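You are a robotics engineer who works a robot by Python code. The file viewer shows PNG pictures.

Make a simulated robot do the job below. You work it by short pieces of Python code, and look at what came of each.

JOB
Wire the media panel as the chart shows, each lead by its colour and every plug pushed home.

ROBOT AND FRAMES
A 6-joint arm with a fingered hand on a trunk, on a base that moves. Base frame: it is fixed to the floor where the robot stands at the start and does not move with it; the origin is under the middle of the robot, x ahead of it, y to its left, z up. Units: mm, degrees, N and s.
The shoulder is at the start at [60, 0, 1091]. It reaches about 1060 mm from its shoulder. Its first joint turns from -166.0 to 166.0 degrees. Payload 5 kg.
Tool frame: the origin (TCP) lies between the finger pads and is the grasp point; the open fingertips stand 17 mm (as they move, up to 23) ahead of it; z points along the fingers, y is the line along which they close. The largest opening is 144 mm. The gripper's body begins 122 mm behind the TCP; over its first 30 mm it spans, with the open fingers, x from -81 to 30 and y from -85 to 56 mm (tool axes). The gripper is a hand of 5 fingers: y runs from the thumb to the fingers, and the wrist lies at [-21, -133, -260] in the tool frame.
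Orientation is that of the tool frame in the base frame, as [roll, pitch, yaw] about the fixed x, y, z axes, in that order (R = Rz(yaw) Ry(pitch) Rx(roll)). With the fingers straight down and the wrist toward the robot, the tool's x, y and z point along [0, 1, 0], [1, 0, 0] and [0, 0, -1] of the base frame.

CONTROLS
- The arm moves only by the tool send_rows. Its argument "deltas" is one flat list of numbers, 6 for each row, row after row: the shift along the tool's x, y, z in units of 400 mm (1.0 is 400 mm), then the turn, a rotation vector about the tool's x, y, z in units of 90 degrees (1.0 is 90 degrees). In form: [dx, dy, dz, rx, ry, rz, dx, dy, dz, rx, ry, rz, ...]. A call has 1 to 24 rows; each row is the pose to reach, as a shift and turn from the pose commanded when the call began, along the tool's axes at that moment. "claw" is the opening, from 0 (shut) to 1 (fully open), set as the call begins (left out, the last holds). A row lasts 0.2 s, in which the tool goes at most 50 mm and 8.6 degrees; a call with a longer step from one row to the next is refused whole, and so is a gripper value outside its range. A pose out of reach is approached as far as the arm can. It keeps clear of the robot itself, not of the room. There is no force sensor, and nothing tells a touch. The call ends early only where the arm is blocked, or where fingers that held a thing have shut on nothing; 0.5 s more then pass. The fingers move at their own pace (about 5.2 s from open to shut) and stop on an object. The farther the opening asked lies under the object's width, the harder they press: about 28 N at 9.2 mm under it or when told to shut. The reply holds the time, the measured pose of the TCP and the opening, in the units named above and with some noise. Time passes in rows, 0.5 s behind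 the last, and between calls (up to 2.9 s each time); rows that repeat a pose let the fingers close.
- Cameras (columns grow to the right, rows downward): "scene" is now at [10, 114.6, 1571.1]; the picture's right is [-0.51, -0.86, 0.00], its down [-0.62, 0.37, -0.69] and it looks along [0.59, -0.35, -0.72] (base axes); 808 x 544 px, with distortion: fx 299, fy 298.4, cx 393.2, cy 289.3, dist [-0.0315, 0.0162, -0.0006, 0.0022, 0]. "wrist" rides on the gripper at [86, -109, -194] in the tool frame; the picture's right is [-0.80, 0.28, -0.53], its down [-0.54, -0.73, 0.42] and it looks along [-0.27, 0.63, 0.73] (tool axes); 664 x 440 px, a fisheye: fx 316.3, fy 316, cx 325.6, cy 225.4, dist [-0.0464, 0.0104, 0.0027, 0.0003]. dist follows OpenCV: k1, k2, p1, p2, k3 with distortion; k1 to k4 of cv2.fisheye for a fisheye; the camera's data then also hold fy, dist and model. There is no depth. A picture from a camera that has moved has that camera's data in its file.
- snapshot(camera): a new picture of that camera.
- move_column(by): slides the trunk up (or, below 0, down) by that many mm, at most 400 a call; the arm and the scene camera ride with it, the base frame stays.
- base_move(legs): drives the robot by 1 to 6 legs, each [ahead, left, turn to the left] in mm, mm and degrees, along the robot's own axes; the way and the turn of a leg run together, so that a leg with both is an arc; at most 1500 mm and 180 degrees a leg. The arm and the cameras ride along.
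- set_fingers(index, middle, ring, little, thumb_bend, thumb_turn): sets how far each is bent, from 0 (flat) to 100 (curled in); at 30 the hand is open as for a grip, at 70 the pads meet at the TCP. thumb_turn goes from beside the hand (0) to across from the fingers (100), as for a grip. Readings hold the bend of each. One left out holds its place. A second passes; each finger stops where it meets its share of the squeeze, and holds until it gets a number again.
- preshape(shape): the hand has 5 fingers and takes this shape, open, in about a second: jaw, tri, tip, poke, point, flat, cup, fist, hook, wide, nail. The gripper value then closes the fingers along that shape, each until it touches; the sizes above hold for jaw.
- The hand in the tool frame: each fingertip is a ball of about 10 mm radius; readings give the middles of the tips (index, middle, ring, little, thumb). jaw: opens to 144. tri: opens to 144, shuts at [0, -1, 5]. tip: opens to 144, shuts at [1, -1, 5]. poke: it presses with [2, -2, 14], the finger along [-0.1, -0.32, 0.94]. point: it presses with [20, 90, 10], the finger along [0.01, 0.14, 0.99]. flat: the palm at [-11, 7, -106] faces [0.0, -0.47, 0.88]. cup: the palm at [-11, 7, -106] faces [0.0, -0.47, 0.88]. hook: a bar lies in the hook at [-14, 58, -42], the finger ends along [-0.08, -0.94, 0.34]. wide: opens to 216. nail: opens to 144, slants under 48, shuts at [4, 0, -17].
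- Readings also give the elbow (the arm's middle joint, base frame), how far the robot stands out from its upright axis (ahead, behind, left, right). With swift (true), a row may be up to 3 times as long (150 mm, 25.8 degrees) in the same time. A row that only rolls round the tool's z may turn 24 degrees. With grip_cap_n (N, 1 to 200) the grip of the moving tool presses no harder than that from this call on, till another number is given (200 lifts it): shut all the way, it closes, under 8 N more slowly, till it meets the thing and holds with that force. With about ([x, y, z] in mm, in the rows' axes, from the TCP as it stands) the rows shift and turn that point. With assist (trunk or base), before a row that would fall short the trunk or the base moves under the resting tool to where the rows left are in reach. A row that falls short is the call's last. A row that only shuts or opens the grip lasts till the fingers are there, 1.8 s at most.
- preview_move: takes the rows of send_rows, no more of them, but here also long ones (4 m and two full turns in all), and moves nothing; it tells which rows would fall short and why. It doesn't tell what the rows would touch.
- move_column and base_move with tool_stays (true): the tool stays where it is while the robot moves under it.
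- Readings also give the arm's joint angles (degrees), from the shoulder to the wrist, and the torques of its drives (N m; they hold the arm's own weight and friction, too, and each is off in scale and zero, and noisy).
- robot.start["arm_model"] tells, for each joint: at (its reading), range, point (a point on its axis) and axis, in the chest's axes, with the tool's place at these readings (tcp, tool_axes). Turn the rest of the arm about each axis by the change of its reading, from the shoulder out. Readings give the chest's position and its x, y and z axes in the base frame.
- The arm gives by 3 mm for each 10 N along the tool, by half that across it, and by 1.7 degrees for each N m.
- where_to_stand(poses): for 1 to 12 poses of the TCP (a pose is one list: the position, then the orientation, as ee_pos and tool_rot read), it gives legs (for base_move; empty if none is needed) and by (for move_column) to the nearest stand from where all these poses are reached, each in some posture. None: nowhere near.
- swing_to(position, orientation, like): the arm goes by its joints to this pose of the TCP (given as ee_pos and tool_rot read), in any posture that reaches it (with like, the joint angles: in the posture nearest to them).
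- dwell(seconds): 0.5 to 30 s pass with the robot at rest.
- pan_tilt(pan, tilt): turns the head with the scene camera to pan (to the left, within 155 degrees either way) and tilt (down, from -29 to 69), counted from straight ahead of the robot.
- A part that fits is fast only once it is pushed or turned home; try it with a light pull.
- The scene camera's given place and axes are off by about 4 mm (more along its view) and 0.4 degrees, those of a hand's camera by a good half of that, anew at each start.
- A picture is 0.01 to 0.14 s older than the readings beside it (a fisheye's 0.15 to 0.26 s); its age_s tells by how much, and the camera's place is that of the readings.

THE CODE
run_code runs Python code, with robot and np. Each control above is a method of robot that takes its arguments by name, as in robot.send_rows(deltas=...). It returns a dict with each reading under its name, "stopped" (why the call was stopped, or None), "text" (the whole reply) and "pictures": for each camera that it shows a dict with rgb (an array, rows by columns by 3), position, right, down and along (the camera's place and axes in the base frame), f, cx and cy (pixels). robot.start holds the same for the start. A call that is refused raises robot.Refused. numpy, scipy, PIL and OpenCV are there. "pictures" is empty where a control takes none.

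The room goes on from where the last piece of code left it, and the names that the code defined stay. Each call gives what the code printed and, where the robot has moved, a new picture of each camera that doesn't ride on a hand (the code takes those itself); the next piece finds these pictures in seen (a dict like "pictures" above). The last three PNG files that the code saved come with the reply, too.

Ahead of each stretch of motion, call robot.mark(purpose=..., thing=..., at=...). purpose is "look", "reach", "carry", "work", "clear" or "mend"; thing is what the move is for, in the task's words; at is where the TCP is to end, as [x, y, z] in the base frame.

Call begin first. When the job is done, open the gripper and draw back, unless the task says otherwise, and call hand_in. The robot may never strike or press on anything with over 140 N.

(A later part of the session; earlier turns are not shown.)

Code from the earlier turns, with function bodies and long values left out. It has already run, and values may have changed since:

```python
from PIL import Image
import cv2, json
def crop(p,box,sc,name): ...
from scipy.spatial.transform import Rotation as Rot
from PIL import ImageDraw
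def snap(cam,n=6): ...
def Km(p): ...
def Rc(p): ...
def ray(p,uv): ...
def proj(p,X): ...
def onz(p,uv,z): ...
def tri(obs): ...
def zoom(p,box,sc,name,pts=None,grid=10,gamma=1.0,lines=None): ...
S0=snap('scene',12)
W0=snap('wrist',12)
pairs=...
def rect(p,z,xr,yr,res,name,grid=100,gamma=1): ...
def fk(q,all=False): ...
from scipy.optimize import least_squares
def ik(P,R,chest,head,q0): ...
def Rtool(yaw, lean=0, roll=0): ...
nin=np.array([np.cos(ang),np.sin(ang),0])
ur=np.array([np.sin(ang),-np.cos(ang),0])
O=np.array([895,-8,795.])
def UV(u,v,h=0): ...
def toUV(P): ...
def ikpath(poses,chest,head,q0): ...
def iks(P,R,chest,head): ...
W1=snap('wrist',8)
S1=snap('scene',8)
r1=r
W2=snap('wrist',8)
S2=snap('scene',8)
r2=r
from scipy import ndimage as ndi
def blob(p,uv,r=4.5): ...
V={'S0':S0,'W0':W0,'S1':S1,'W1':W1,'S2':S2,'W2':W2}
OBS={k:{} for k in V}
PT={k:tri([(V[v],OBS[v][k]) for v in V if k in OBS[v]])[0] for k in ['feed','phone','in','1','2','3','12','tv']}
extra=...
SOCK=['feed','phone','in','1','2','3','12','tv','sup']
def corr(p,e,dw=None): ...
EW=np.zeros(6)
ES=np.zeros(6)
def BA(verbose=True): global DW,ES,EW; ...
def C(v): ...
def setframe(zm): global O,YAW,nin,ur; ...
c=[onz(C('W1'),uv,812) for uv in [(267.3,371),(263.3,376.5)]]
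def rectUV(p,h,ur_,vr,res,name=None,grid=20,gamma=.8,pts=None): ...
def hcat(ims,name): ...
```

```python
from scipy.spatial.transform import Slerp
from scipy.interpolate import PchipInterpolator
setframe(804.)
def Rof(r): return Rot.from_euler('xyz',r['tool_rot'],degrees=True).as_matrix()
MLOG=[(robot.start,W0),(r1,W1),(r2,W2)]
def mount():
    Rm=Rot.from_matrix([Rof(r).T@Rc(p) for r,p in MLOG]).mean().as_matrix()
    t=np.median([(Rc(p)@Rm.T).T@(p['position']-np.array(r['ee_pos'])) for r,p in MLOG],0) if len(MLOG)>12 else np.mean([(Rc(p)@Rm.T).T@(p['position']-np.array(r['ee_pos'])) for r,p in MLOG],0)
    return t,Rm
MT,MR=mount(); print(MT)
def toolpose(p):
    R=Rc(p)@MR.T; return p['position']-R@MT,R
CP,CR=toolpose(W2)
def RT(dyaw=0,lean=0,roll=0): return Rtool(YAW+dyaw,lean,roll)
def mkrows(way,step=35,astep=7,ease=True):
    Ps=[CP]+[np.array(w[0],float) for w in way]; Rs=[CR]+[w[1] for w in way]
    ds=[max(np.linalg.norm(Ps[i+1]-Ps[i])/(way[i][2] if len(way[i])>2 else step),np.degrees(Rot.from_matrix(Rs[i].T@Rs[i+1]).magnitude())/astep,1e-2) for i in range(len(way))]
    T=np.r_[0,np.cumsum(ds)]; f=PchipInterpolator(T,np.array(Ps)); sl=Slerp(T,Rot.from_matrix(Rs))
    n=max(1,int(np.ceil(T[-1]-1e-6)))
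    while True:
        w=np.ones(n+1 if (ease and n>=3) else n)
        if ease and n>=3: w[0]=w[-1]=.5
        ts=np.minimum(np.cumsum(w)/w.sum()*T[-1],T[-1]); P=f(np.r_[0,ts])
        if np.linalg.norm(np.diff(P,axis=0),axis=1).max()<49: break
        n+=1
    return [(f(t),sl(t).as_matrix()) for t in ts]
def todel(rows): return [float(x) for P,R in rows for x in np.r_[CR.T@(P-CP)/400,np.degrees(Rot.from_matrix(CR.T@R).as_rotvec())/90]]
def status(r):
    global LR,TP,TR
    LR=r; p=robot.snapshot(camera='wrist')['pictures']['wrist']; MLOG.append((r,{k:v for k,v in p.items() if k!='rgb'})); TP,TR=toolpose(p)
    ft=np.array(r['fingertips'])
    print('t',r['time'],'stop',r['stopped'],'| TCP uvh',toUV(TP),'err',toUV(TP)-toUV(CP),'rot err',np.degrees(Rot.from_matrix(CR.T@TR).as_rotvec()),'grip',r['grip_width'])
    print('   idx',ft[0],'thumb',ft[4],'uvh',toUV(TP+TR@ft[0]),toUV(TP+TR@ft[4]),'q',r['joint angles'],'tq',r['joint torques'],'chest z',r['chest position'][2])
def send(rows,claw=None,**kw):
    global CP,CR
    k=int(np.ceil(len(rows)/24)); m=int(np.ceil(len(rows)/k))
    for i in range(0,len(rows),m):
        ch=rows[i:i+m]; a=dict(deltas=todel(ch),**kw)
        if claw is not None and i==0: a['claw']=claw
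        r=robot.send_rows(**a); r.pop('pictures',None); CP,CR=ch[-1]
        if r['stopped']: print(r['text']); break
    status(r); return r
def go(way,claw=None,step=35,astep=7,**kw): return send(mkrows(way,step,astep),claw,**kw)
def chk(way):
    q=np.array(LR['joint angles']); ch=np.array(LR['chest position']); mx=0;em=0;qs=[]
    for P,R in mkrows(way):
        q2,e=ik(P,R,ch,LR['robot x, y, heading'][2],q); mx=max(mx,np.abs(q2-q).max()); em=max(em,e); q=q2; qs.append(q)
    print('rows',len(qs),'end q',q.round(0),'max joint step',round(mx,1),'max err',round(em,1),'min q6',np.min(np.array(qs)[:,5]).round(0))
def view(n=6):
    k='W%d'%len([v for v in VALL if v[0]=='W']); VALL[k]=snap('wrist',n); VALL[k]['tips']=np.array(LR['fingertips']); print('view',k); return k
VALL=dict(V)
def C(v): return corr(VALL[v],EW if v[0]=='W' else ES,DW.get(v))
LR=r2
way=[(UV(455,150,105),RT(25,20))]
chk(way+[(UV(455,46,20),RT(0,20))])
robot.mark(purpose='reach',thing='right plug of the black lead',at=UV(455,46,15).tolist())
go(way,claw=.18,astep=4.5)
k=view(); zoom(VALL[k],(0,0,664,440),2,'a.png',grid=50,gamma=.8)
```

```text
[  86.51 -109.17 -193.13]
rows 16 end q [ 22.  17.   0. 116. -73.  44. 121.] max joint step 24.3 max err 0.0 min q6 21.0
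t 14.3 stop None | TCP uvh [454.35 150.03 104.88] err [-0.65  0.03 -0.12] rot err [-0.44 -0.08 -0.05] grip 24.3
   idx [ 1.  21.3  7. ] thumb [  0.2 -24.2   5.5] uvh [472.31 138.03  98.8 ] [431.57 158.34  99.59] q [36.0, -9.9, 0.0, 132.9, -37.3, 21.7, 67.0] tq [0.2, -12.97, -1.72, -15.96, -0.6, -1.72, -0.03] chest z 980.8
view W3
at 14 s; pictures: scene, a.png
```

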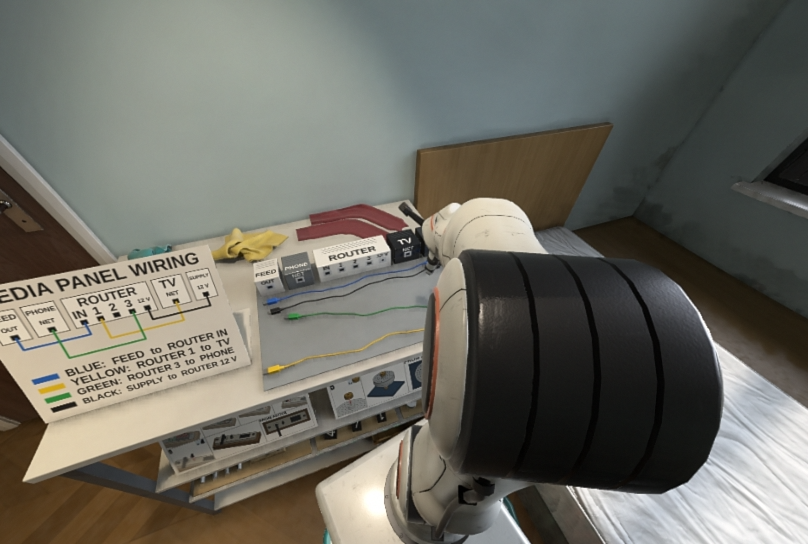

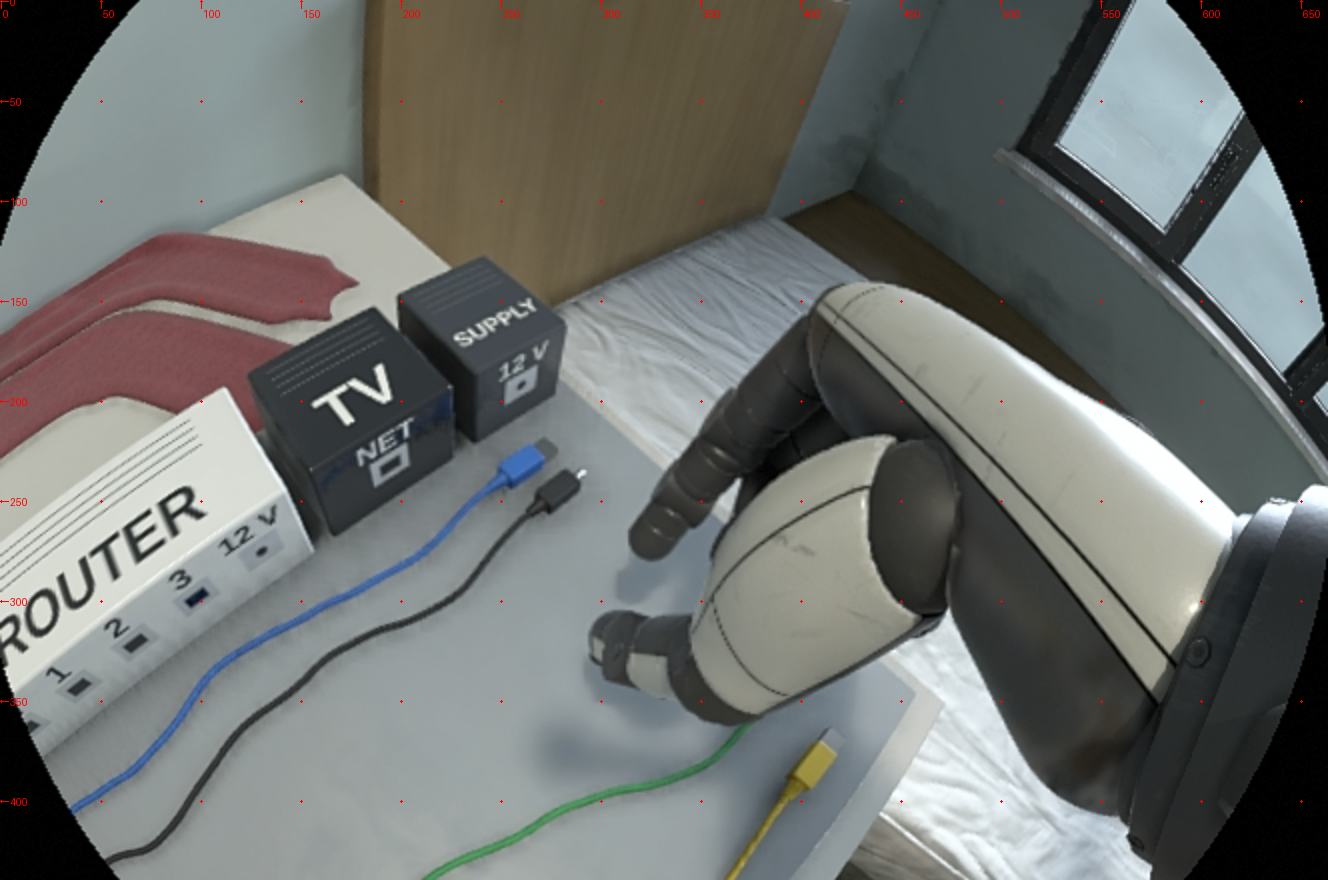

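```python
p=C('W3')
zoom(p,(150,120,310,270),8,'a.png',gamma=.7,pts=proj(p,[PT[k] for k in SOCK]))
zoom(p,(10,185,180,375),6,'b.png',gamma=.8,pts=proj(p,[PT[k] for k in PT]))
ft=np.array(LR['fingertips'])
def circ(p,X,r):
    d=X-p['position'];d/=np.linalg.norm(d);a=np.cross(d,[0,0,1.]);a/=np.linalg.norm(a);b=np.cross(d,a)
    return proj(p,[X+r*(np.cos(t)*a+np.sin(t)*b) for t in np.linspace(0,2*np.pi,30)])
zoom(p,(270,200,400,370),7,'c.png',gamma=.6,pts=proj(p,[TP+TR@x for x in ([0,0,0],[25,0,6],[-25,0,6],[-22,0,20],ft[0],ft[4])]),lines=[circ(p,TP+TR@ft[i],10) for i in (0,4)])
```

```text
at 14 s; pictures: a.png, b.png, c.png
```

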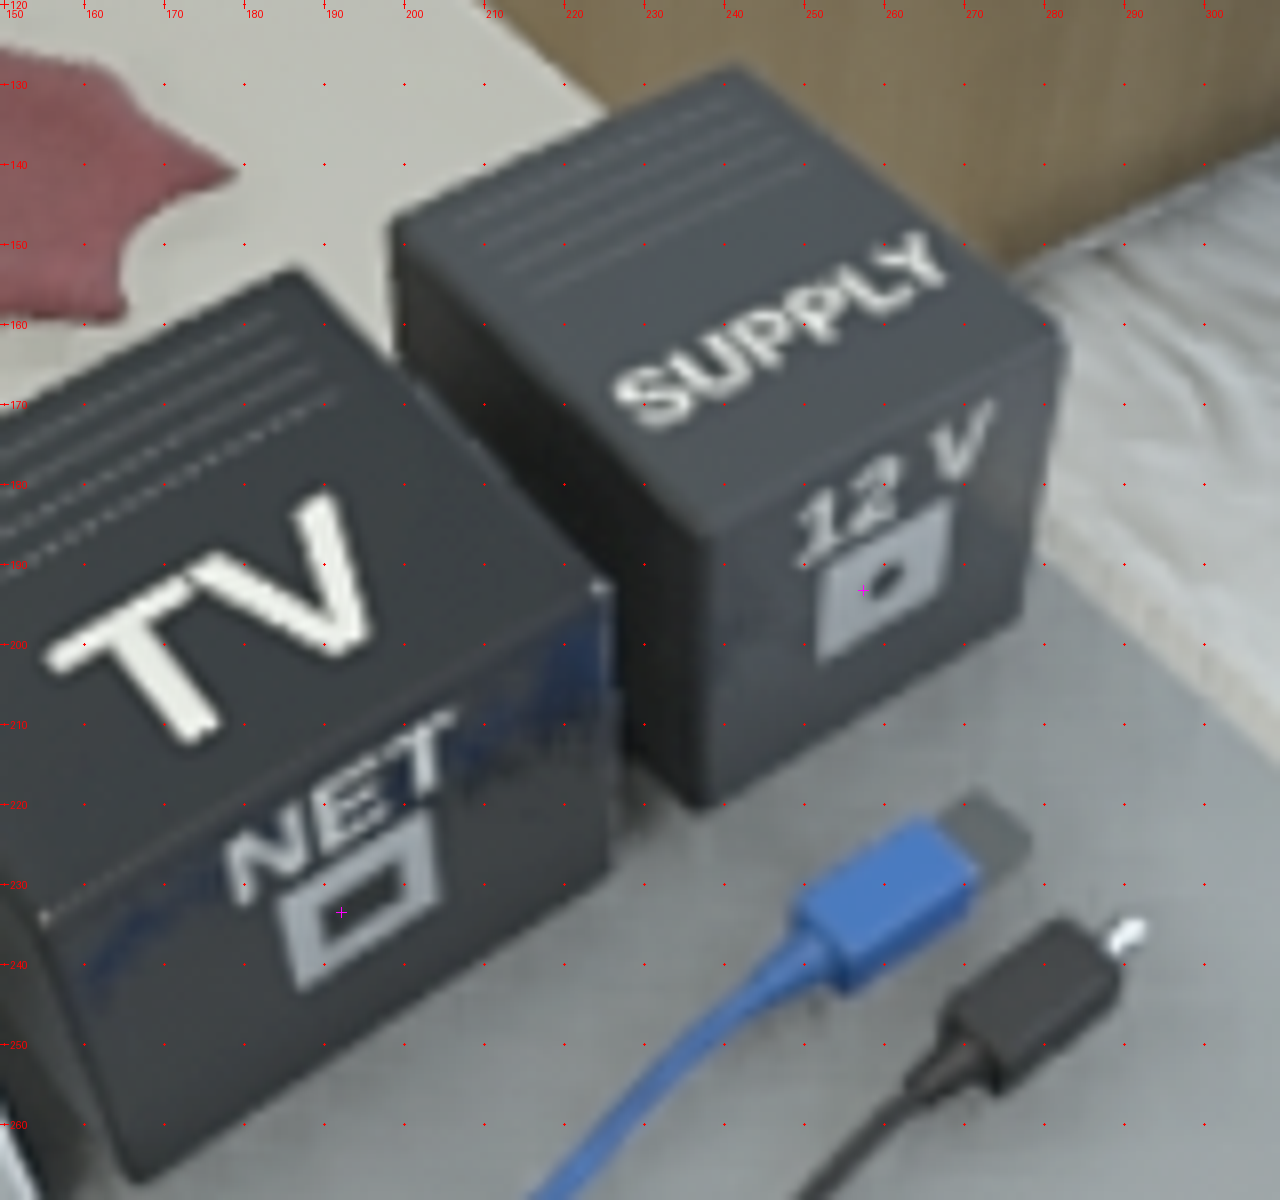

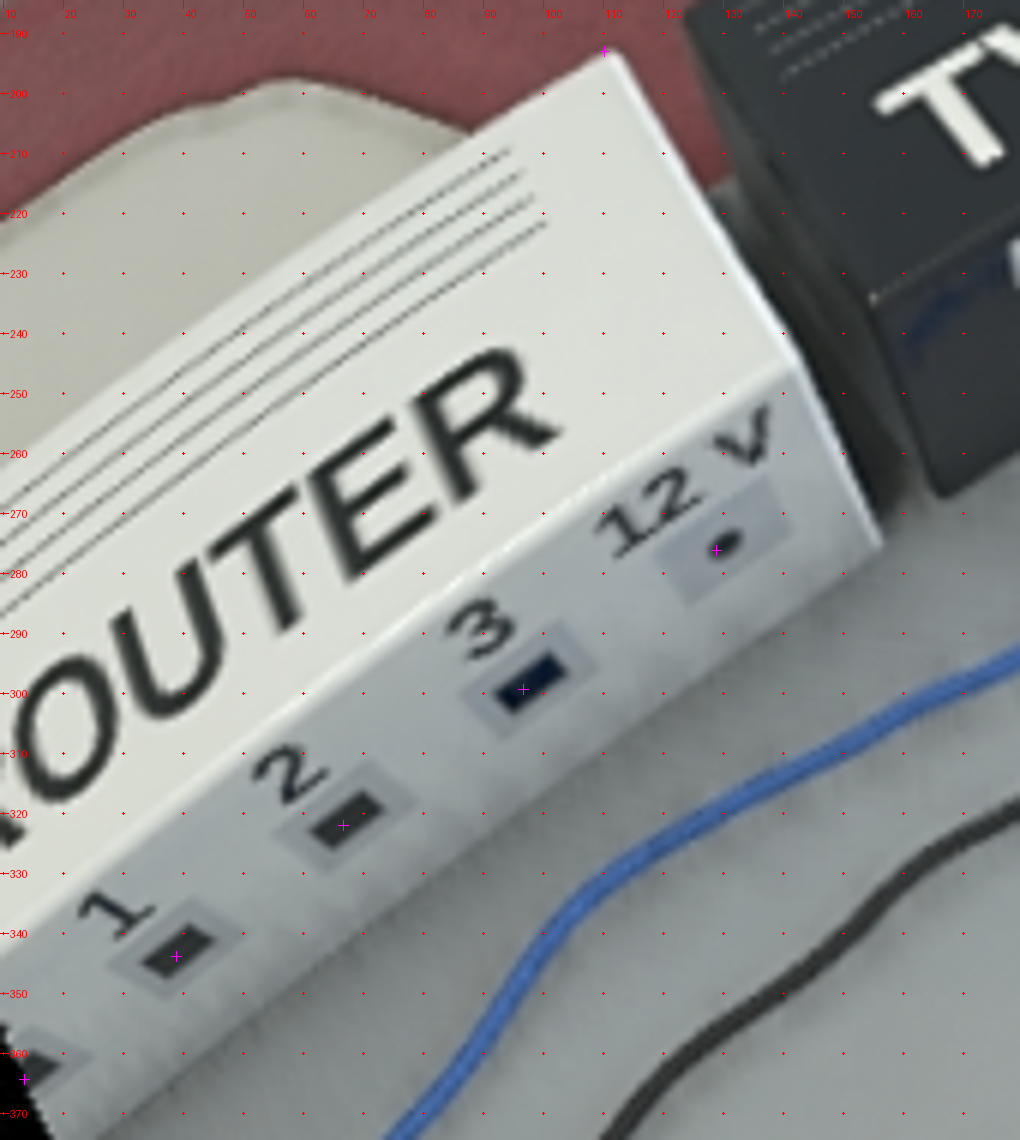

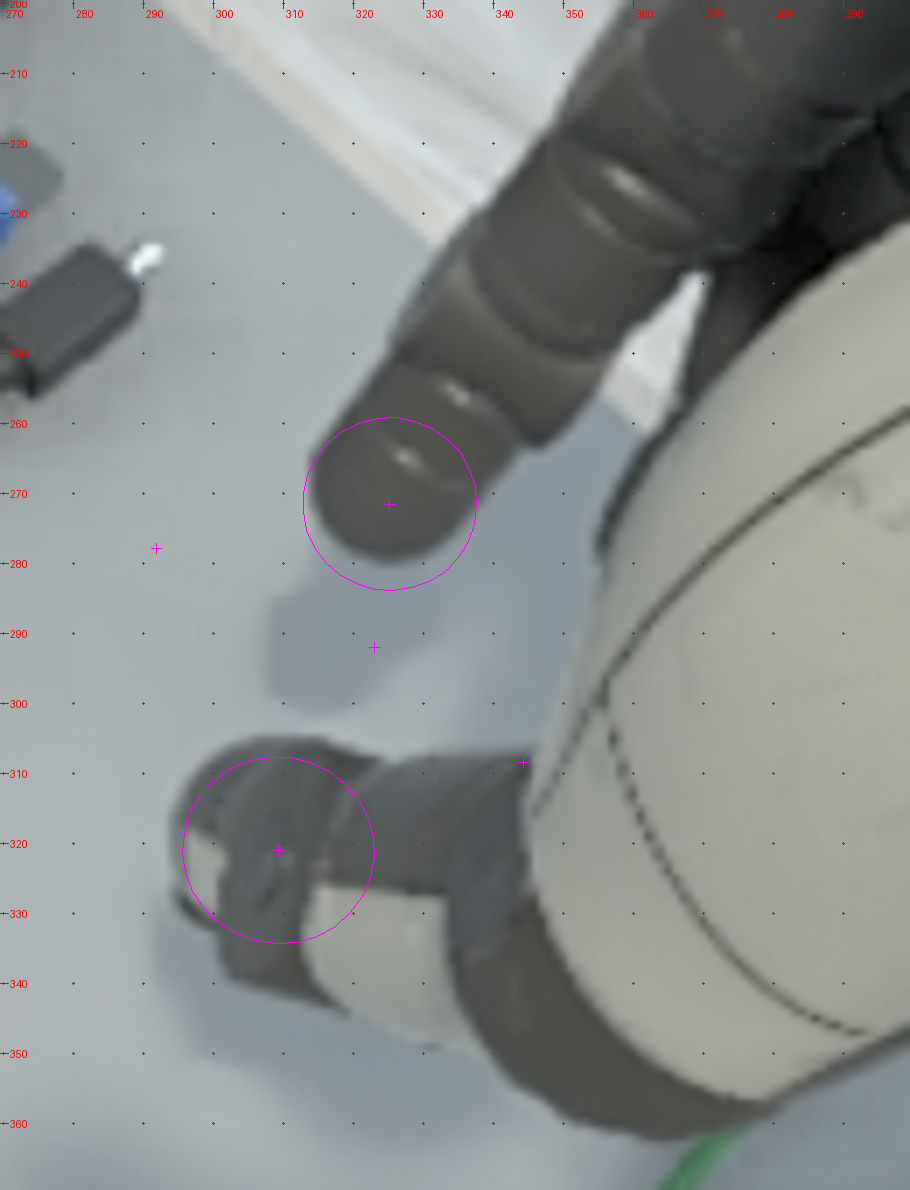

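```python
def addview(k,names,extra={},off=(0,0)):
    p=C(k); V[k]=VALL[k]; OBS[k]={}
    for n in names:
        uv=proj(p,PT[n])[0]+off; dist=np.linalg.norm(PT[n]-p['position'])
        OBS[k][n]=sockfit(p,n,off)
        print(n,OBS[k][n]-uv+off,end='; ')
    for n,uv in extra.items(): OBS[k][n]=np.array(uv,float)
    print()
SS=6
def raster(polys,box,sig=.75):
    w,h=box[2]-box[0],box[3]-box[1]; lab=np.zeros((h*SS,w*SS),np.uint8)
    for i,uv in polys: cv2.fillConvexPoly(lab,np.round((((uv-box[:2])+.5)*SS-.5)*16).astype(np.int32),int(i),cv2.LINE_8,4)
    return lab
def cover(lab,ids,sig=.75):
    h,w=lab.shape[0]//SS,lab.shape[1]//SS
    return np.stack([cv2.GaussianBlur(cv2.resize((lab==i).astype(np.float32),(w,h),interpolation=cv2.INTER_AREA),(0,0),sig) for i in ids],-1)
ez=np.array([0,0,1.])
def sockpolys(n,X=None):
    X=PT[n] if X is None else X
    rc=lambda a,b:np.array([X+s*a*ur+t*b*ez for s,t in((-1,-1),(1,-1),(1,1),(-1,1))])
    hole=np.array([X+3.1*(np.cos(t)*ur+np.sin(t)*ez) for t in np.linspace(0,6.283,16,endpoint=False)]) if n in('12','sup') else rc(6.3,4.5)
    return rc(15,12),rc(11.5,10),hole
def sockfit(p,n,off=(0,0)):
    o,pl,ho=[proj(p,x) for x in sockpolys(n)]; c=proj(p,PT[n])[0]
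    box=np.r_[np.floor(o.min(0)+off)-5,np.ceil(o.max(0)+off)+6].astype(int); g=p['rgb'][box[1]:box[3],box[0]:box[2]].astype(float).mean(2)
    def cost(d):
        cv=cover(raster([(1,o+d),(2,pl+d),(3,ho+d)],box),[1,2,3]); w=np.clip(cv.sum(2)*4-3,0,1).ravel(); A=cv.reshape(-1,3); A=A/np.maximum(A.sum(1,keepdims=True),1e-6)
        co=np.linalg.lstsq(A*w[:,None],g.ravel()*w,rcond=None)[0]; m=(g.ravel()*w*w).sum()/(w*w).sum()
        return (((A@co-g.ravel())*w)**2).sum()/(((g.ravel()-m)*w)**2).sum()+(1 if co[2]>co[1] else 0)
    best=min([np.array(off)+[a,b] for a in range(-3,4) for b in range(-3,4)],key=cost).astype(float)
    for st in (.5,.25,.12): best=min([best+[a*st,b*st] for a in(-1,0,1) for b in(-1,0,1)],key=cost)
    return c+best
p=C('W3')
for n,cs in (('tv',[(183.5,231.5),(203,220.3),(204.6,232),(186.8,243.6)]),('3 hole',[(91.3,299.8),(101,292.7),(104.2,296.7),(95,304.2)])):
    for uv in cs:
        o,d=ray(p,uv); t=((O-o)@nin)/(d@nin); print(n,toUV(o+t*d))
addview('W3',['1','2','3','12','tv','sup'],{'rtbr':(112,191.8)},off=(1,-1))
addview('W1',SOCK,{k:extra[k]['W1'] for k in extra if 'W1' in extra[k]})
addview('W2',SOCK[:7],{k:extra[k]['W2'] for k in extra if 'W2' in extra[k]})
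addview('W0',SOCK[:6],{**{k:extra[k]['W0'] for k in extra if 'W0' in extra[k]},'12':OBS['W0']['12']})
BA()
```

```text
tv [420.36  -0.    46.46]
tv [445.88  -0.    44.66]
tv [445.95  -0.    22.93]
tv [420.94   0.    22.97]
3 hole [296.16  -0.    39.18]
3 hole [309.63   0.    39.16]
3 hole [309.43   0.    29.71]
3 hole [295.73  -0.    28.59]
1 [ 0.38 -0.63]; 2 [ 0.75 -0.75]; 3 [ 1.12 -0.87]; 12 [ 1.5 -1. ]; tv [ 2.5  -1.37]; sup [ 2.75 -1.37]; 
feed [0.   0.13]; phone [0.12 0.12]; in [0.   0.12]; 1 [0.   0.12]; 2 [0. 0.]; 3 [-0.12  0.  ]; 12 [-0.13 -0.12]; tv [0.13 0.  ]; sup [0.13 0.  ]; 
feed [0. 0.]; phone [0.12 0.  ]; in [-0.12  0.  ]; 1 [-0.12  0.  ]; 2 [0.   0.12]; 3 [0.   0.13]; 12 [0.   0.12]; 
feed [0. 0.]; phone [0. 0.]; in [0. 0.]; 1 [0. 0.]; 2 [-0.12 -0.12]; 3 [0. 0.]; 
S2 rms 0.07 max 3 0.22 [ 0.07 -0.1   0.11 -0.02 -0.03 -0.01]
W2 rms 0.15 max rtfl 0.33 [ 0.23  0.02  0.07 -0.02 -0.02  0.02]
W3 rms 0.05 max rtbr 0.11 [ 0.04  0.03 -0.22 -0.    0.01  0.02]
EW [-0.14  1.28 -2.53  0.06 -0.06  0.23] [1.13 1.09 2.23 0.1  0.11 0.17] ES [ 2.62 -1.12  6.18 -0.25  0.26 -0.04]
feed [870.25 -14.85 842.94] [2.13 1.72 2.52]
phone [855.05 -99.59 842.93] [1.87 1.5  2.52]
in [ 840.54 -179.91  842.93] [1.65 1.31 2.52]
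1 [ 832.84 -222.91  842.94] [1.54 1.21 2.51]
2 [ 825.13 -265.93  842.94] [1.46 1.13 2.51]
3 [ 817.37 -308.9   842.93] [1.38 1.05 2.52]
12 [ 809.6  -352.04  842.93] [1.32 0.99 2.52]
tv [ 794.7  -435.23  842.94] [1.24 0.95 2.52]
sup [ 778.14 -527.48  842.95] [1.24 1.03 2.52]
rtfl [ 845.8  -154.73  873.67] [3.26 1.6  3.38]
rtbl [ 926.19 -170.46  874.91] [4.12 1.72 3.61]
rtbr [ 889.93 -394.02  872.43] [3.5  1.46 3.75]
matfl [586.72  84.78 806.25] [2.73 2.12 3.86]
fbr [946.07 -63.63 873.98] [4.31 2.3  3.58]
ffl [878.38  18.51 871.71] [3.67 2.54 3.42]
at 14 s; pictures: none, as the robot has not moved
```

```python
TOBS=[(np.array([1,21.3,7.]),np.array([325,268.7]),1.3),(np.array([.2,-24.2,5.5]),np.array([309,320.]),1.3)]
def camtool(ew=None):
    q=dict(W2); q['position']=MT.copy(); q['right'],q['down'],q['along']=MR.T; return corr(q,EW if ew is None else ew)
def BA(verbose=True):
    global EW,ES,DW
    ks=list(PT); vs=list(V)
    x0=np.r_[EW,ES,np.concatenate([DW.get(v,np.zeros(6)) for v in vs]),np.concatenate([PT[k] for k in ks])]
    def un(x): return x[:6],x[6:12],x[12:12+6*len(vs)].reshape(-1,6),x[12+6*len(vs):].reshape(-1,3)
    def f(x,rep=False):
        ew,es,dw,P=un(x); r=[ew/[1.6,1.6,2.5,.2,.2,.2],es/[3,3,5,.35,.35,.35]]
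        ct=camtool(ew)
        for X,uv,s in TOBS: r.append((proj(ct,X)[0]-uv)/s)
        for i,v in enumerate(vs):
            sg=np.array([2.5,2.5,.4,.04,.04,.15]) if v in('S0','W0') else np.array([.35,.35,.35,.05,.05,.05])
            r.append(dw[i]/sg)
            kk=list(OBS[v])
            if not kk: continue
            e=proj(corr(V[v],ew if v[0]=='W' else es,dw[i]),P[[ks.index(k) for k in kk]])-np.array([OBS[v][k] for k in kk])
            s=np.array([.2 if k in SOCK else .5 for k in kk])[:,None]
            r.append((e/s).ravel())
            if rep and (np.abs(e).max()>.7 or i>=len(vs)-3): print(v,'rms',np.sqrt((e**2).mean()).round(2),'max',kk[np.abs(e).max(1).argmax()],np.abs(e).max().round(2),dw[i])
        r.append((dw[0]-dw[1])[[0,1,5]]/[.6,.6,.04])
        S=P[[ks.index(k) for k in SOCK]]; r.append((S[:,2]-S[:,2].mean())/.1)
        d=S[-1,:2]-S[0,:2]; d/=np.linalg.norm(d); n=np.array([-d[1],d[0]]); t=S[:,:2]@n; r.append((t-t.mean())/.2)
        return np.concatenate(r)
    s=least_squares(f,x0,loss='soft_l1',f_scale=2); EW,ES,dw,P=un(s.x); DW=dict(zip(vs,dw))
    for k,X in zip(ks,P): PT[k]=X
    sd=np.sqrt(np.diag(np.linalg.pinv(s.jac.T@s.jac)))
    if verbose:
        f(s.x,True); print('EW',EW,sd[:6],'cost',s.cost)
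        for k in ('feed','in','12','sup'): print(k,PT[k],un(sd)[3][ks.index(k)])
        print('pitch',np.linalg.norm(PT['12']-PT['in'])/4)
BA()
DIM=dict(L=26.,W=14.,H=12.,nl=10.,nw=11.5,nh=8.,pl=9.5,pr=2.6,bl=13.,br=4.3,br2=2.9)
def boxfaces(c,hs):
    F=[]
    for a in range(3):
        b,d=(a+1)%3,(a+2)%3
        for s in (1,-1):
            n=np.zeros(3);n[a]=s;q=[]
            for i,j in((-1,-1),(1,-1),(1,1),(-1,1)):
                x=np.array(c,float);x[a]+=s*hs[a];x[b]+=i*hs[b];x[d]+=j*hs[d];q.append(x)
            F.append((n,np.array(q)))
    return F
def plugpolys(p,P,R,black=False,D=None):
    D=D or DIM; cam=R.T@(p['position']-P); pr=lambda q:proj(p,P+q@R.T)
    def cone(x0,r0,x1,r1):
        t=np.linspace(0,6.283,16,endpoint=False); q=np.r_[np.c_[t*0+x0,r0*np.cos(t),r0*np.sin(t)],np.c_[t*0+x1,r1*np.cos(t),r1*np.sin(t)]]
        return cv2.convexHull(pr(q).astype(np.float32)).reshape(-1,2).astype(float)
    body=[(1+i,pr(q)) for i,(n,q) in enumerate(boxfaces([0,0,0],[D['L']/2,D['W']/2,D['H']/2])) if n@(cam-q[0])>0]
    if black: nose=[(7,cone(D['L']/2,D['pr'],D['L']/2+D['pl'],D['pr']))]
    else: nose=[(7+i,pr(q)) for i,(n,q) in enumerate(boxfaces([D['L']/2+D['nl']/2,0,0],[D['nl']/2,D['nw']/2,D['nh']/2])) if n@(cam-q[0])>0 and i!=1]
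    boot=[(13,cone(-D['L']/2,D['br'],-D['L']/2-D['bl'],D['br2'])),(13,cone(-D['L']/2-D['bl'],2.4,-D['L']/2-D['bl']-9,2.4))]
    pre=(nose if cam[0]<D['L']/2 else [])+(boot if cam[0]>-D['L']/2 else []); post=(nose if cam[0]>=D['L']/2 else [])+(boot if cam[0]<=-D['L']/2 else [])
    return pre+body+post
class PF:
    def __init__(s,p,P,R,black,excl=None,mar=3):
        s.p=p;s.black=black;po=plugpolys(p,P,R,black);a=np.concatenate([q for i,q in po]); s.box=np.r_[np.maximum(np.floor(a.min(0))-6,0),np.minimum(np.ceil(a.max(0))+7,p['rgb'].shape[1::-1])].astype(int);b=s.box
        s.g=p['rgb'][b[1]:b[3],b[0]:b[2]].astype(float)
        cord=[j for j,(i,q) in enumerate(po) if i==13][-1]
        m=cover(raster([(1,q) for j,(i,q) in enumerate(po) if j!=cord],b),[1])[...,0]>.3; m=ndi.distance_transform_edt(~m)<=mar
        if excl is not None: m&=~excl[b[1]:b[3],b[0]:b[2]]
        s.m=m;yy,xx=np.mgrid[:m.shape[0],:m.shape[1]];x=xx[m]/m.shape[1]-.5;y=yy[m]/m.shape[0]-.5;s.B=np.c_[x*0+1,x,y,x*x,x*y,y*y]
    def res(s,P,R,D=None):
        cv=cover(raster(plugpolys(s.p,P,R,s.black,D),s.box),range(14))[s.m]; A=np.c_[cv[:,1:],cv[:,:1]*s.B]; g=s.g[s.m]; g=g-g.mean(0)
        co=np.linalg.solve(A.T@A+np.eye(A.shape[1])*.02,A.T@g); e=A@co-g; l=e.mean(1,keepdims=True)
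        return (l+(e-l)*1.5).ravel()/6
def gn(f,x0,h,it=12):
    x=np.array(x0,float);r=f(x);h=np.array(h,float)
    for _ in range(it):
        J=np.array([(f(x+d)-f(x-d))/2 for d in np.diag(h)]).T; w=1/np.sqrt(1+(r/2.5)**2); cost=lambda r:np.sqrt(1+(r/2.5)**2).sum()
        H=J.T@(J*w[:,None]); dx=-np.linalg.solve(H+1e-3*np.eye(len(x)),J.T@(r*w))*h; ok=False
        for a in (1.5,1,.4):
            r2=f(x+a*dx)
            if cost(r2)<cost(r): x=x+a*dx;r=r2;ok=True;break
        if not ok or np.abs(dx/h).max()<.05: break
    return x,np.sqrt((r**2).mean())
def Rpl(dyaw,pitch=0,roll=0): return Rot.from_euler('ZYX',[YAW+dyaw,-pitch,roll],degrees=True).as_matrix()
def outline(p,P,R,black): return [np.r_[q,q[:1]] for i,q in plugpolys(p,P,R,black)]
def showplug(p,P,R,black,half=32,sc=9,gamma=.7,**kw):
    c=proj(p,P)[0]; return zoom(p,(c[0]-half,c[1]-half,c[0]+half,c[1]+half),sc,None,gamma=gamma,lines=outline(p,P,R,black),**kw)
setframe(PT['in'][2]-32)
def fitdims(vs,X0,dyaw,black,keys):
    x=np.r_[X0,dyaw,[DIM[k] for k in keys]]
    for mar in (4,3):
        pf=[PF(C(v),x[:3],Rpl(x[3]),black,mar=mar) for v in vs]
        x,e=gn(lambda x:np.concatenate([q.res(x[:3],Rpl(x[3]),{**DIM,**dict(zip(keys,x[4:]))}) for q in pf]),x,[.4,.4,.4,1.5]+[.6]*len(keys))
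    print(toUV(x[:3]),x[3].round(1),dict(zip(keys,x[4:].round(1).tolist())),round(e,2)); return x
ks=['L','W','H','nl','nw','nh','br','br2']
xb=fitdims(['W1','W3'],tri([(C('W1'),(324.3,267.3)),(C('W3'),(260.3,232.8))])[0],-90,False,ks)
xy=fitdims(['W1','W3'],tri([(C('W1'),(253.7,365.3)),(C('W3'),(405.5,383))])[0],-90,False,ks)
xk=fitdims(['W1','W3'],tri([(C('W1'),(320,279.3)),(C('W3'),(278.3,245.3))])[0],-90,True,['L','W','H','pl','br','br2'])
xg=fitdims(['W0','W1','W2'],tri([(C('W0'),(223,121)),(C('W1'),(129.3,134.5)),(C('W2'),(134.5,92))])[0],80,False,ks)
hcat([showplug(C('W3'),x[:3],Rpl(x[3]),b,sc=7) for x,b in((xb,0),(xy,0),(xk,1))],'a.png')
```

```text
S2 rms 0.07 max 3 0.22 [ 0.05 -0.09  0.08 -0.02 -0.03 -0.02]
W2 rms 0.15 max rtfl 0.34 [ 0.19  0.02  0.07 -0.02 -0.03  0.02]
W3 rms 0.05 max rtbr 0.11 [ 0.04  0.05 -0.22  0.    0.01  0.02]
EW [-0.39  1.38 -1.85  0.04 -0.05  0.24] [0.77 0.84 1.97 0.1  0.11 0.17] cost 16.036772793171522
feed [870.43 -15.08 842.33] [1.99 1.67 1.94]
in [ 840.71 -180.09  842.33] [1.48 1.29 1.94]
12 [ 809.75 -352.17  842.33] [1.12 0.99 1.94]
sup [ 778.26 -527.55  842.34] [1.07 1.02 1.94]
pitch 43.71133456020135
[496.08  31.63   5.46] -89.7 {'L': 25.1, 'W': 13.2, 'H': 9.7, 'nl': 11.5, 'nw': 11.9, 'nh': 5.7, 'br': 4.2, 'br2': 2.5} 1.23
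[481.22 266.07   5.99] -90.9 {'L': 25.0, 'W': 13.2, 'H': 9.7, 'nl': 11.2, 'nw': 11.7, 'nh': 4.8, 'br': 3.9, 'br2': 2.2} 1.32
[501.32  57.8    5.29] -87.9 {'L': 25.0, 'W': 12.8, 'H': 10.5, 'pl': 8.7, 'br': 4.7, 'br2': 2.5} 1.68
[ 47.3  108.5    4.09] 74.3 {'L': 26.5, 'W': 13.0, 'H': 9.1, 'nl': 11.3, 'nw': 11.6, 'nh': 6.6, 'br': 4.6, 'br2': 2.5} 1.07
at 14 s; pictures: a.png
```

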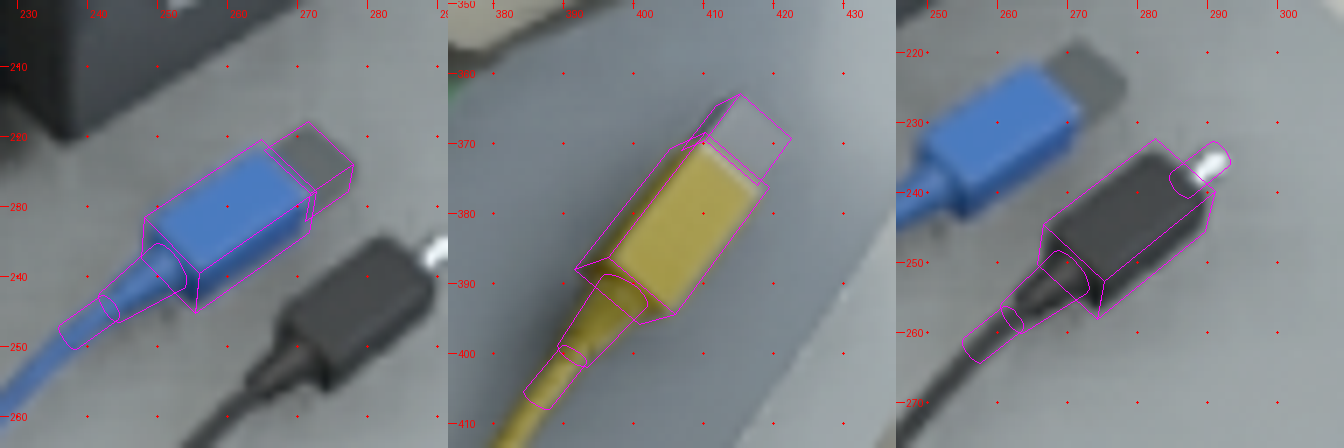

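```python
DIM.update(L=25.2,W=13.2,H=10.,nl=11.4,nw=11.7,nh=6.5,pl=9.,br=4.2,br2=2.5)
def tipi(): return np.array(LR['fingertips'][0])
def tipt(): return np.array(LR['fingertips'][4])
Rs=RT(0,20,12)
def atidx(u,v,h,R): return UV(u,v,h)-R@tipi()
go([(atidx(474.5,45.3,28,Rs),Rs)],step=30,astep=6)
k=view(); p=C(k)
zoom(p,(0,0,664,440),2,'a.png',grid=50,gamma=.8,pts=proj(p,[PT[n] for n in PT]))
zoom(p,(250,200,380,330),8,'b.png',gamma=.7,lines=outline(p,xb[:3],Rpl(xb[3]),0)+outline(p,xk[:3],Rpl(xk[3]),1),pts=proj(p,[PT[n] for n in PT]))
```

```text
t 16.6 stop None | TCP uvh [454.61  48.97  36.97] err [-0.35  0.34 -1.56] rot err [ 0.02 -0.3  -0.31] grip 24.3
   idx [ 1.  21.3  7. ] thumb [  0.2 -24.2   5.5] uvh [474.14  45.56  26.46] [429.86  47.05  36.97] q [28.3, 13.5, 0.0, 112.3, -45.7, 40.2, 95.8] tq [0.81, -21.05, -1.87, -15.1, -1.03, -1.03, -0.05] chest z 980.8
view W4
at 17 s; pictures: scene, a.png, b.png
```

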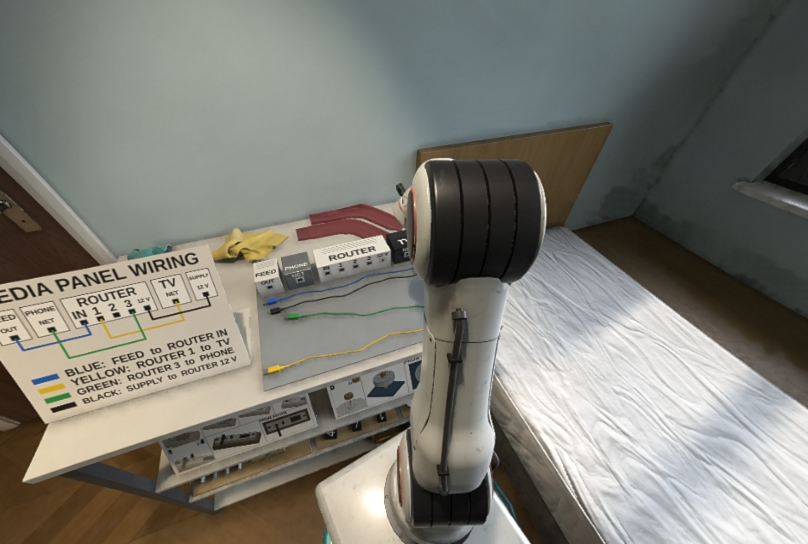

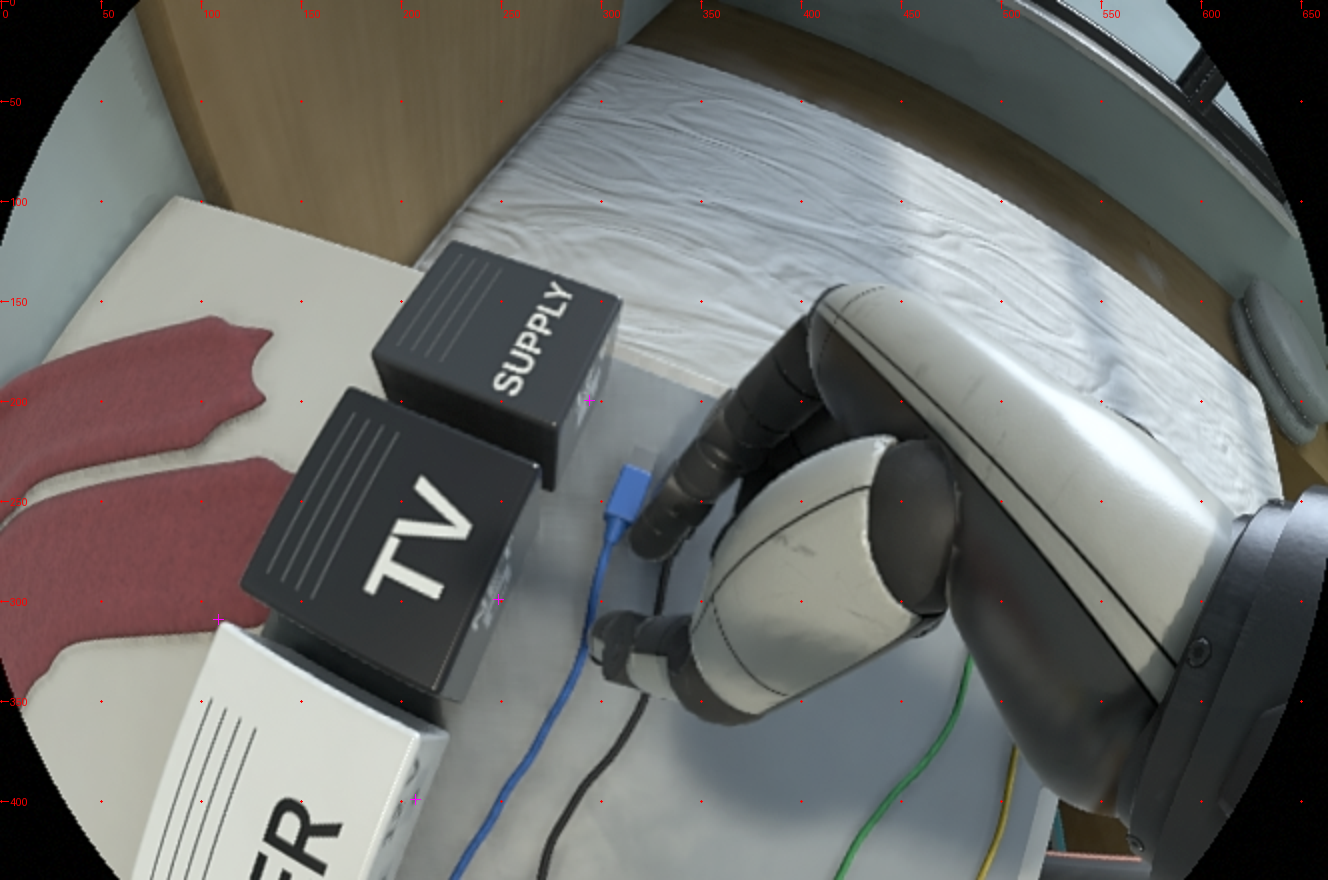

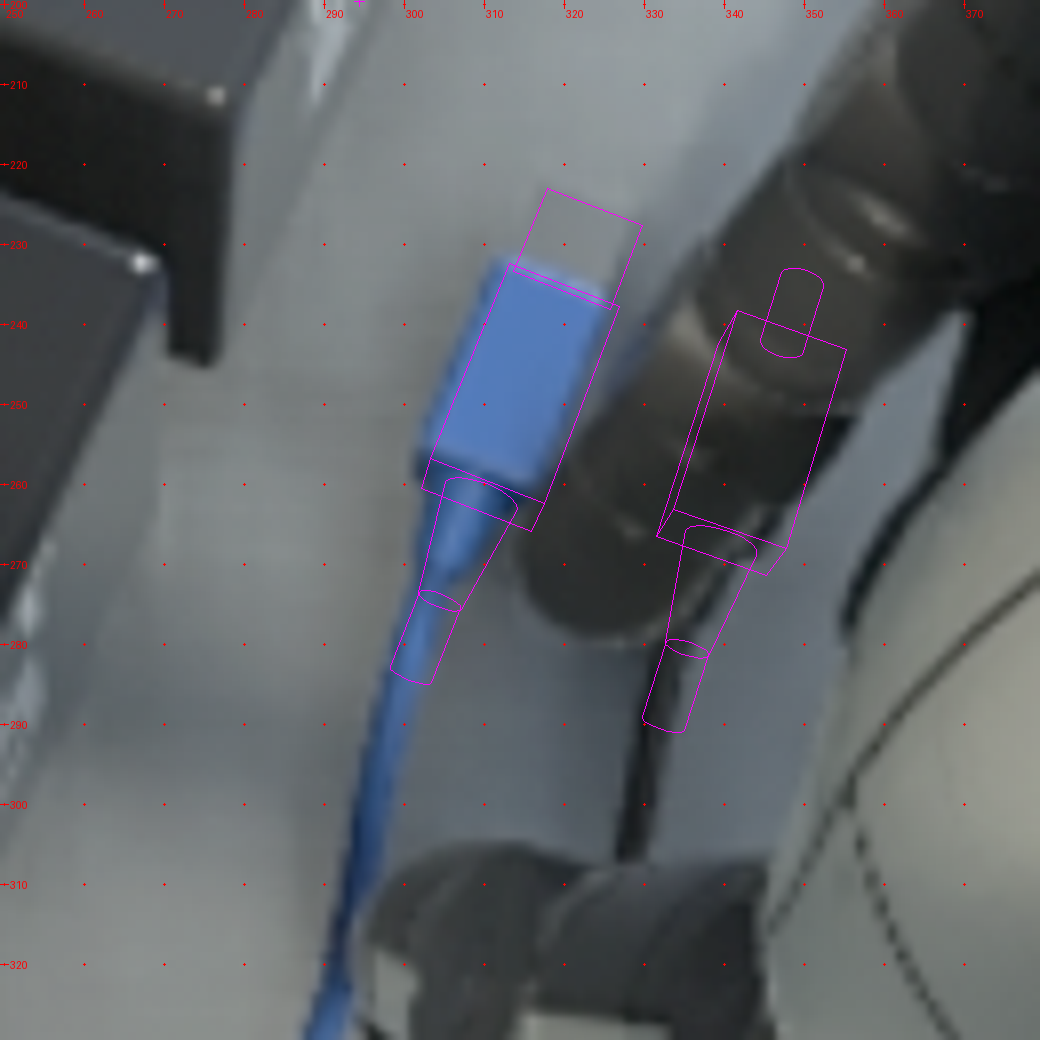

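```python
for r,p_ in MLOG: print(np.array(r['ee_pos'])-toolpose(p_)[0], np.degrees(Rot.from_matrix(toolpose(p_)[1].T@Rof(r)).as_rotvec()))
def patch(p,X,a,b,d=(0,0),res=.5):
    us=np.arange(-a,a+.01,res);vs=np.arange(-b,b+.01,res);U,Vv=np.meshgrid(us,vs)
    uv=(proj(p,(X+U[...,None]*ur-Vv[...,None]*nin).reshape(-1,3))).reshape(len(vs),len(us),2).astype(np.float32)
    return uv
def samp(p,uv,d=(0,0)):
    if 'gray' not in p: p['gray']=p['rgb'].astype(np.float32).mean(2)
    return cv2.remap(p['gray'],uv[...,0]+np.float32(d[0]),uv[...,1]+np.float32(d[1]),cv2.INTER_CUBIC)
def nrm(a): a=cv2.GaussianBlur(a,(0,0),1.5); a=a-a.mean(); return a/np.sqrt((a*a).sum()+1e-6)
LM={}
def mkLM(n,v,u,vv,a,b):
    X=UV(u,vv,63.5); p=C(v); PT[n]=X; LM[n]=(a,b,nrm(samp(p,patch(p,X,a,b))))
def matchLM(p,n,rng=4):
    a,b,T=LM[n]; uv=patch(p,PT[n],a,b)
    if ((PT[n]-p['position'])@p['along'])<50 or uv.min()<3 or uv[...,0].max()>p['rgb'].shape[1]-4 or uv[...,1].max()>p['rgb'].shape[0]-4: return None,0
    sc=lambda d:(nrm(samp(p,uv,d))*T).sum()
    best=max([np.array([i,j],float) for i in range(-rng,rng+1) for j in range(-rng,rng+1)],key=sc)
    for st in (.5,.25,.12,.06): best=max([best+[i*st,j*st] for i in(-1,0,1) for j in(-1,0,1)],key=sc)
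    return best,sc(best)
im=rectUV(C('W1'),63.5,(-50,580),(-100,10),.5,grid=20); im2=rectUV(C('W3'),63.5,(-50,580),(-100,10),.5,grid=20); im3=rectUV(C('W4'),63.5,(-50,580),(-100,10),.5,grid=20)
def vcat(ims,name):
    o=Image.new('RGB',(max(i.width for i in ims),sum(i.height for i in ims)));y=0
    for i in ims:o.paste(i,(0,y));y+=i.height
    o.save(name)
vcat([im,im2,im3],'a.png')
for a in (('Lfeed','W1',0,-22,28,13),('Lphone','W1',86,-22,34,13),('Lr1','W1',205,-22,24,16),('Lr2','W1',256,-22,24,16),('Lr3','W3',307,-22,24,16),('Ltv','W3',427,-22,24,16),('Lsup','W3',521,-22,28,12)): mkLM(*a)
def addLM(k,th=.85):
    p=C(k); V[k]=VALL[k]; OBS.setdefault(k,{})
    for n in LM:
        d,s=matchLM(p,n)
        if s>th: OBS[k][n]=proj(p,PT[n])[0]+d; print(n,d,round(float(s),2),end='; ')
    print()
for k in ('W0','W1','W2','W3','W4'): addLM(k)
def plug2d(p,X,R,black,excl=None):
    A=Rc(p); d=X-p['position'];d/=np.linalg.norm(d);a=np.cross(d,A[:,1]);a/=np.linalg.norm(a);b=np.cross(d,a)
    for mar in (4,3):
        pf=PF(p,X,R,black,excl,mar); x,e=gn(lambda x:pf.res(X+x[0]*a+x[1]*b,R),[0,0],[.4,.4]); X=X+x[0]*a+x[1]*b
    return proj(p,X)[0]
PT['bR']=xb[:3].copy();PT['yR']=xy[:3].copy();PT['gL']=xg[:3].copy()
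for k in ('W1','W3','W4'): OBS[k]['bR']=plug2d(C(k),xb[:3],Rpl(xb[3]),0)
for k in ('W1','W3'): OBS[k]['yR']=plug2d(C(k),xy[:3],Rpl(xy[3]),0)
for k in ('W0','W1','W2'): OBS[k]['gL']=plug2d(C(k),xg[:3],Rpl(xg[3]),0)
for v in OBS: 
    for n in ('rtbr','rtfl','rtbl','fbr','ffl'): OBS[v].pop(n,None); PT.pop(n,None)
BA(); setframe(PT['in'][2]-32)
for n in PT: print(n,toUV(PT[n]))
```

```text
[-0.25 -0.55 -0.51] [-0.02 -0.01  0.  ]
[-0.11  0.18  0.29] [ 0.02  0.08 -0.01]
[0.37 0.37 0.22] [ 0.   -0.06  0.  ]
[ 0.51 -0.46  0.12] [ 0.06 -0.02 -0.27]
[1.13 1.04 0.6 ] [-0.1   0.05 -0.14]
Lfeed [-0.13 -0.19] 0.96; Lphone [ 0.07 -0.12] 0.93; Lr1 [ 0.13 -0.06] 0.96; Lr2 [0.13 0.06] 0.98; Lr3 [0.25 0.  ] 0.87; 
Lfeed [0. 0.] 1.0; Lphone [0. 0.] 1.0; Lr1 [0. 0.] 1.0; Lr2 [0. 0.] 1.0; Lr3 [-0.06  0.  ] 0.96; Lsup [ 0.06 -0.31] 0.85; 
Lfeed [-0.06 -0.31] 0.97; Lphone [ 0.06 -0.19] 0.97; Lr1 [ 0.06 -0.06] 0.99; Lr2 [0. 0.] 0.97; Lr3 [ 0.06 -0.06] 0.95; 
Lr2 [ 0.   -0.12] 0.95; Lr3 [0. 0.] 1.0; Ltv [0. 0.] 1.0; Lsup [0. 0.] 1.0; 
Ltv [-0.06 -1.44] 1.0; Lsup [-0.38 -0.63] 0.97; 
W2 rms 0.07 max gL 0.14 [ 0.16  0.02  0.08 -0.02 -0.03  0.02]
W3 rms 0.08 max Lsup 0.2 [ 0.09 -0.08 -0.19 -0.01  0.01  0.02]
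W4 rms 0.08 max bR 0.14 [-0.    0.12 -0.02  0.01  0.   -0.  ]
EW [-0.45  1.53 -1.38  0.02 -0.04  0.28] [0.77 0.8  1.84 0.1  0.11 0.16] cost 14.291688894247743
feed [870.95 -15.46 841.83] [1.97 1.49 1.88]
in [ 841.06 -180.5   841.83] [1.46 1.11 1.88]
12 [ 809.92 -352.59  841.83] [1.08 0.83 1.88]
sup [ 778.26 -527.97  841.85] [0.99 0.93 1.88]
pitch 43.72159483102156
feed [ 0.  0. 32.]
phone [86.1  -0.03 32.  ]
in [167.73   0.05  32.  ]
1 [211.41   0.03  32.01]
2 [255.11   0.01  32.  ]
3 [298.78   0.04  32.  ]
12 [342.61   0.06  32.  ]
tv [427.12   0.01  32.01]
sup [520.82   0.    32.02]
matfl [-47.84 296.61  -4.85]
Lfeed [ -0.32 -22.02  63.75]
Lphone [ 86.27 -21.57  64.15]
Lr1 [205.29 -21.47  64.12]
Lr2 [256.17 -21.98  63.61]
Lr3 [307.22 -21.23  64.37]
Ltv [427.51 -22.41  62.96]
Lsup [521.06 -22.28  63.45]
bR [497.3   30.46   3.32]
yR [481.39 266.13   5.68]
gL [ 47.36 108.71   4.41]
at 17 s; pictures: a.png
```

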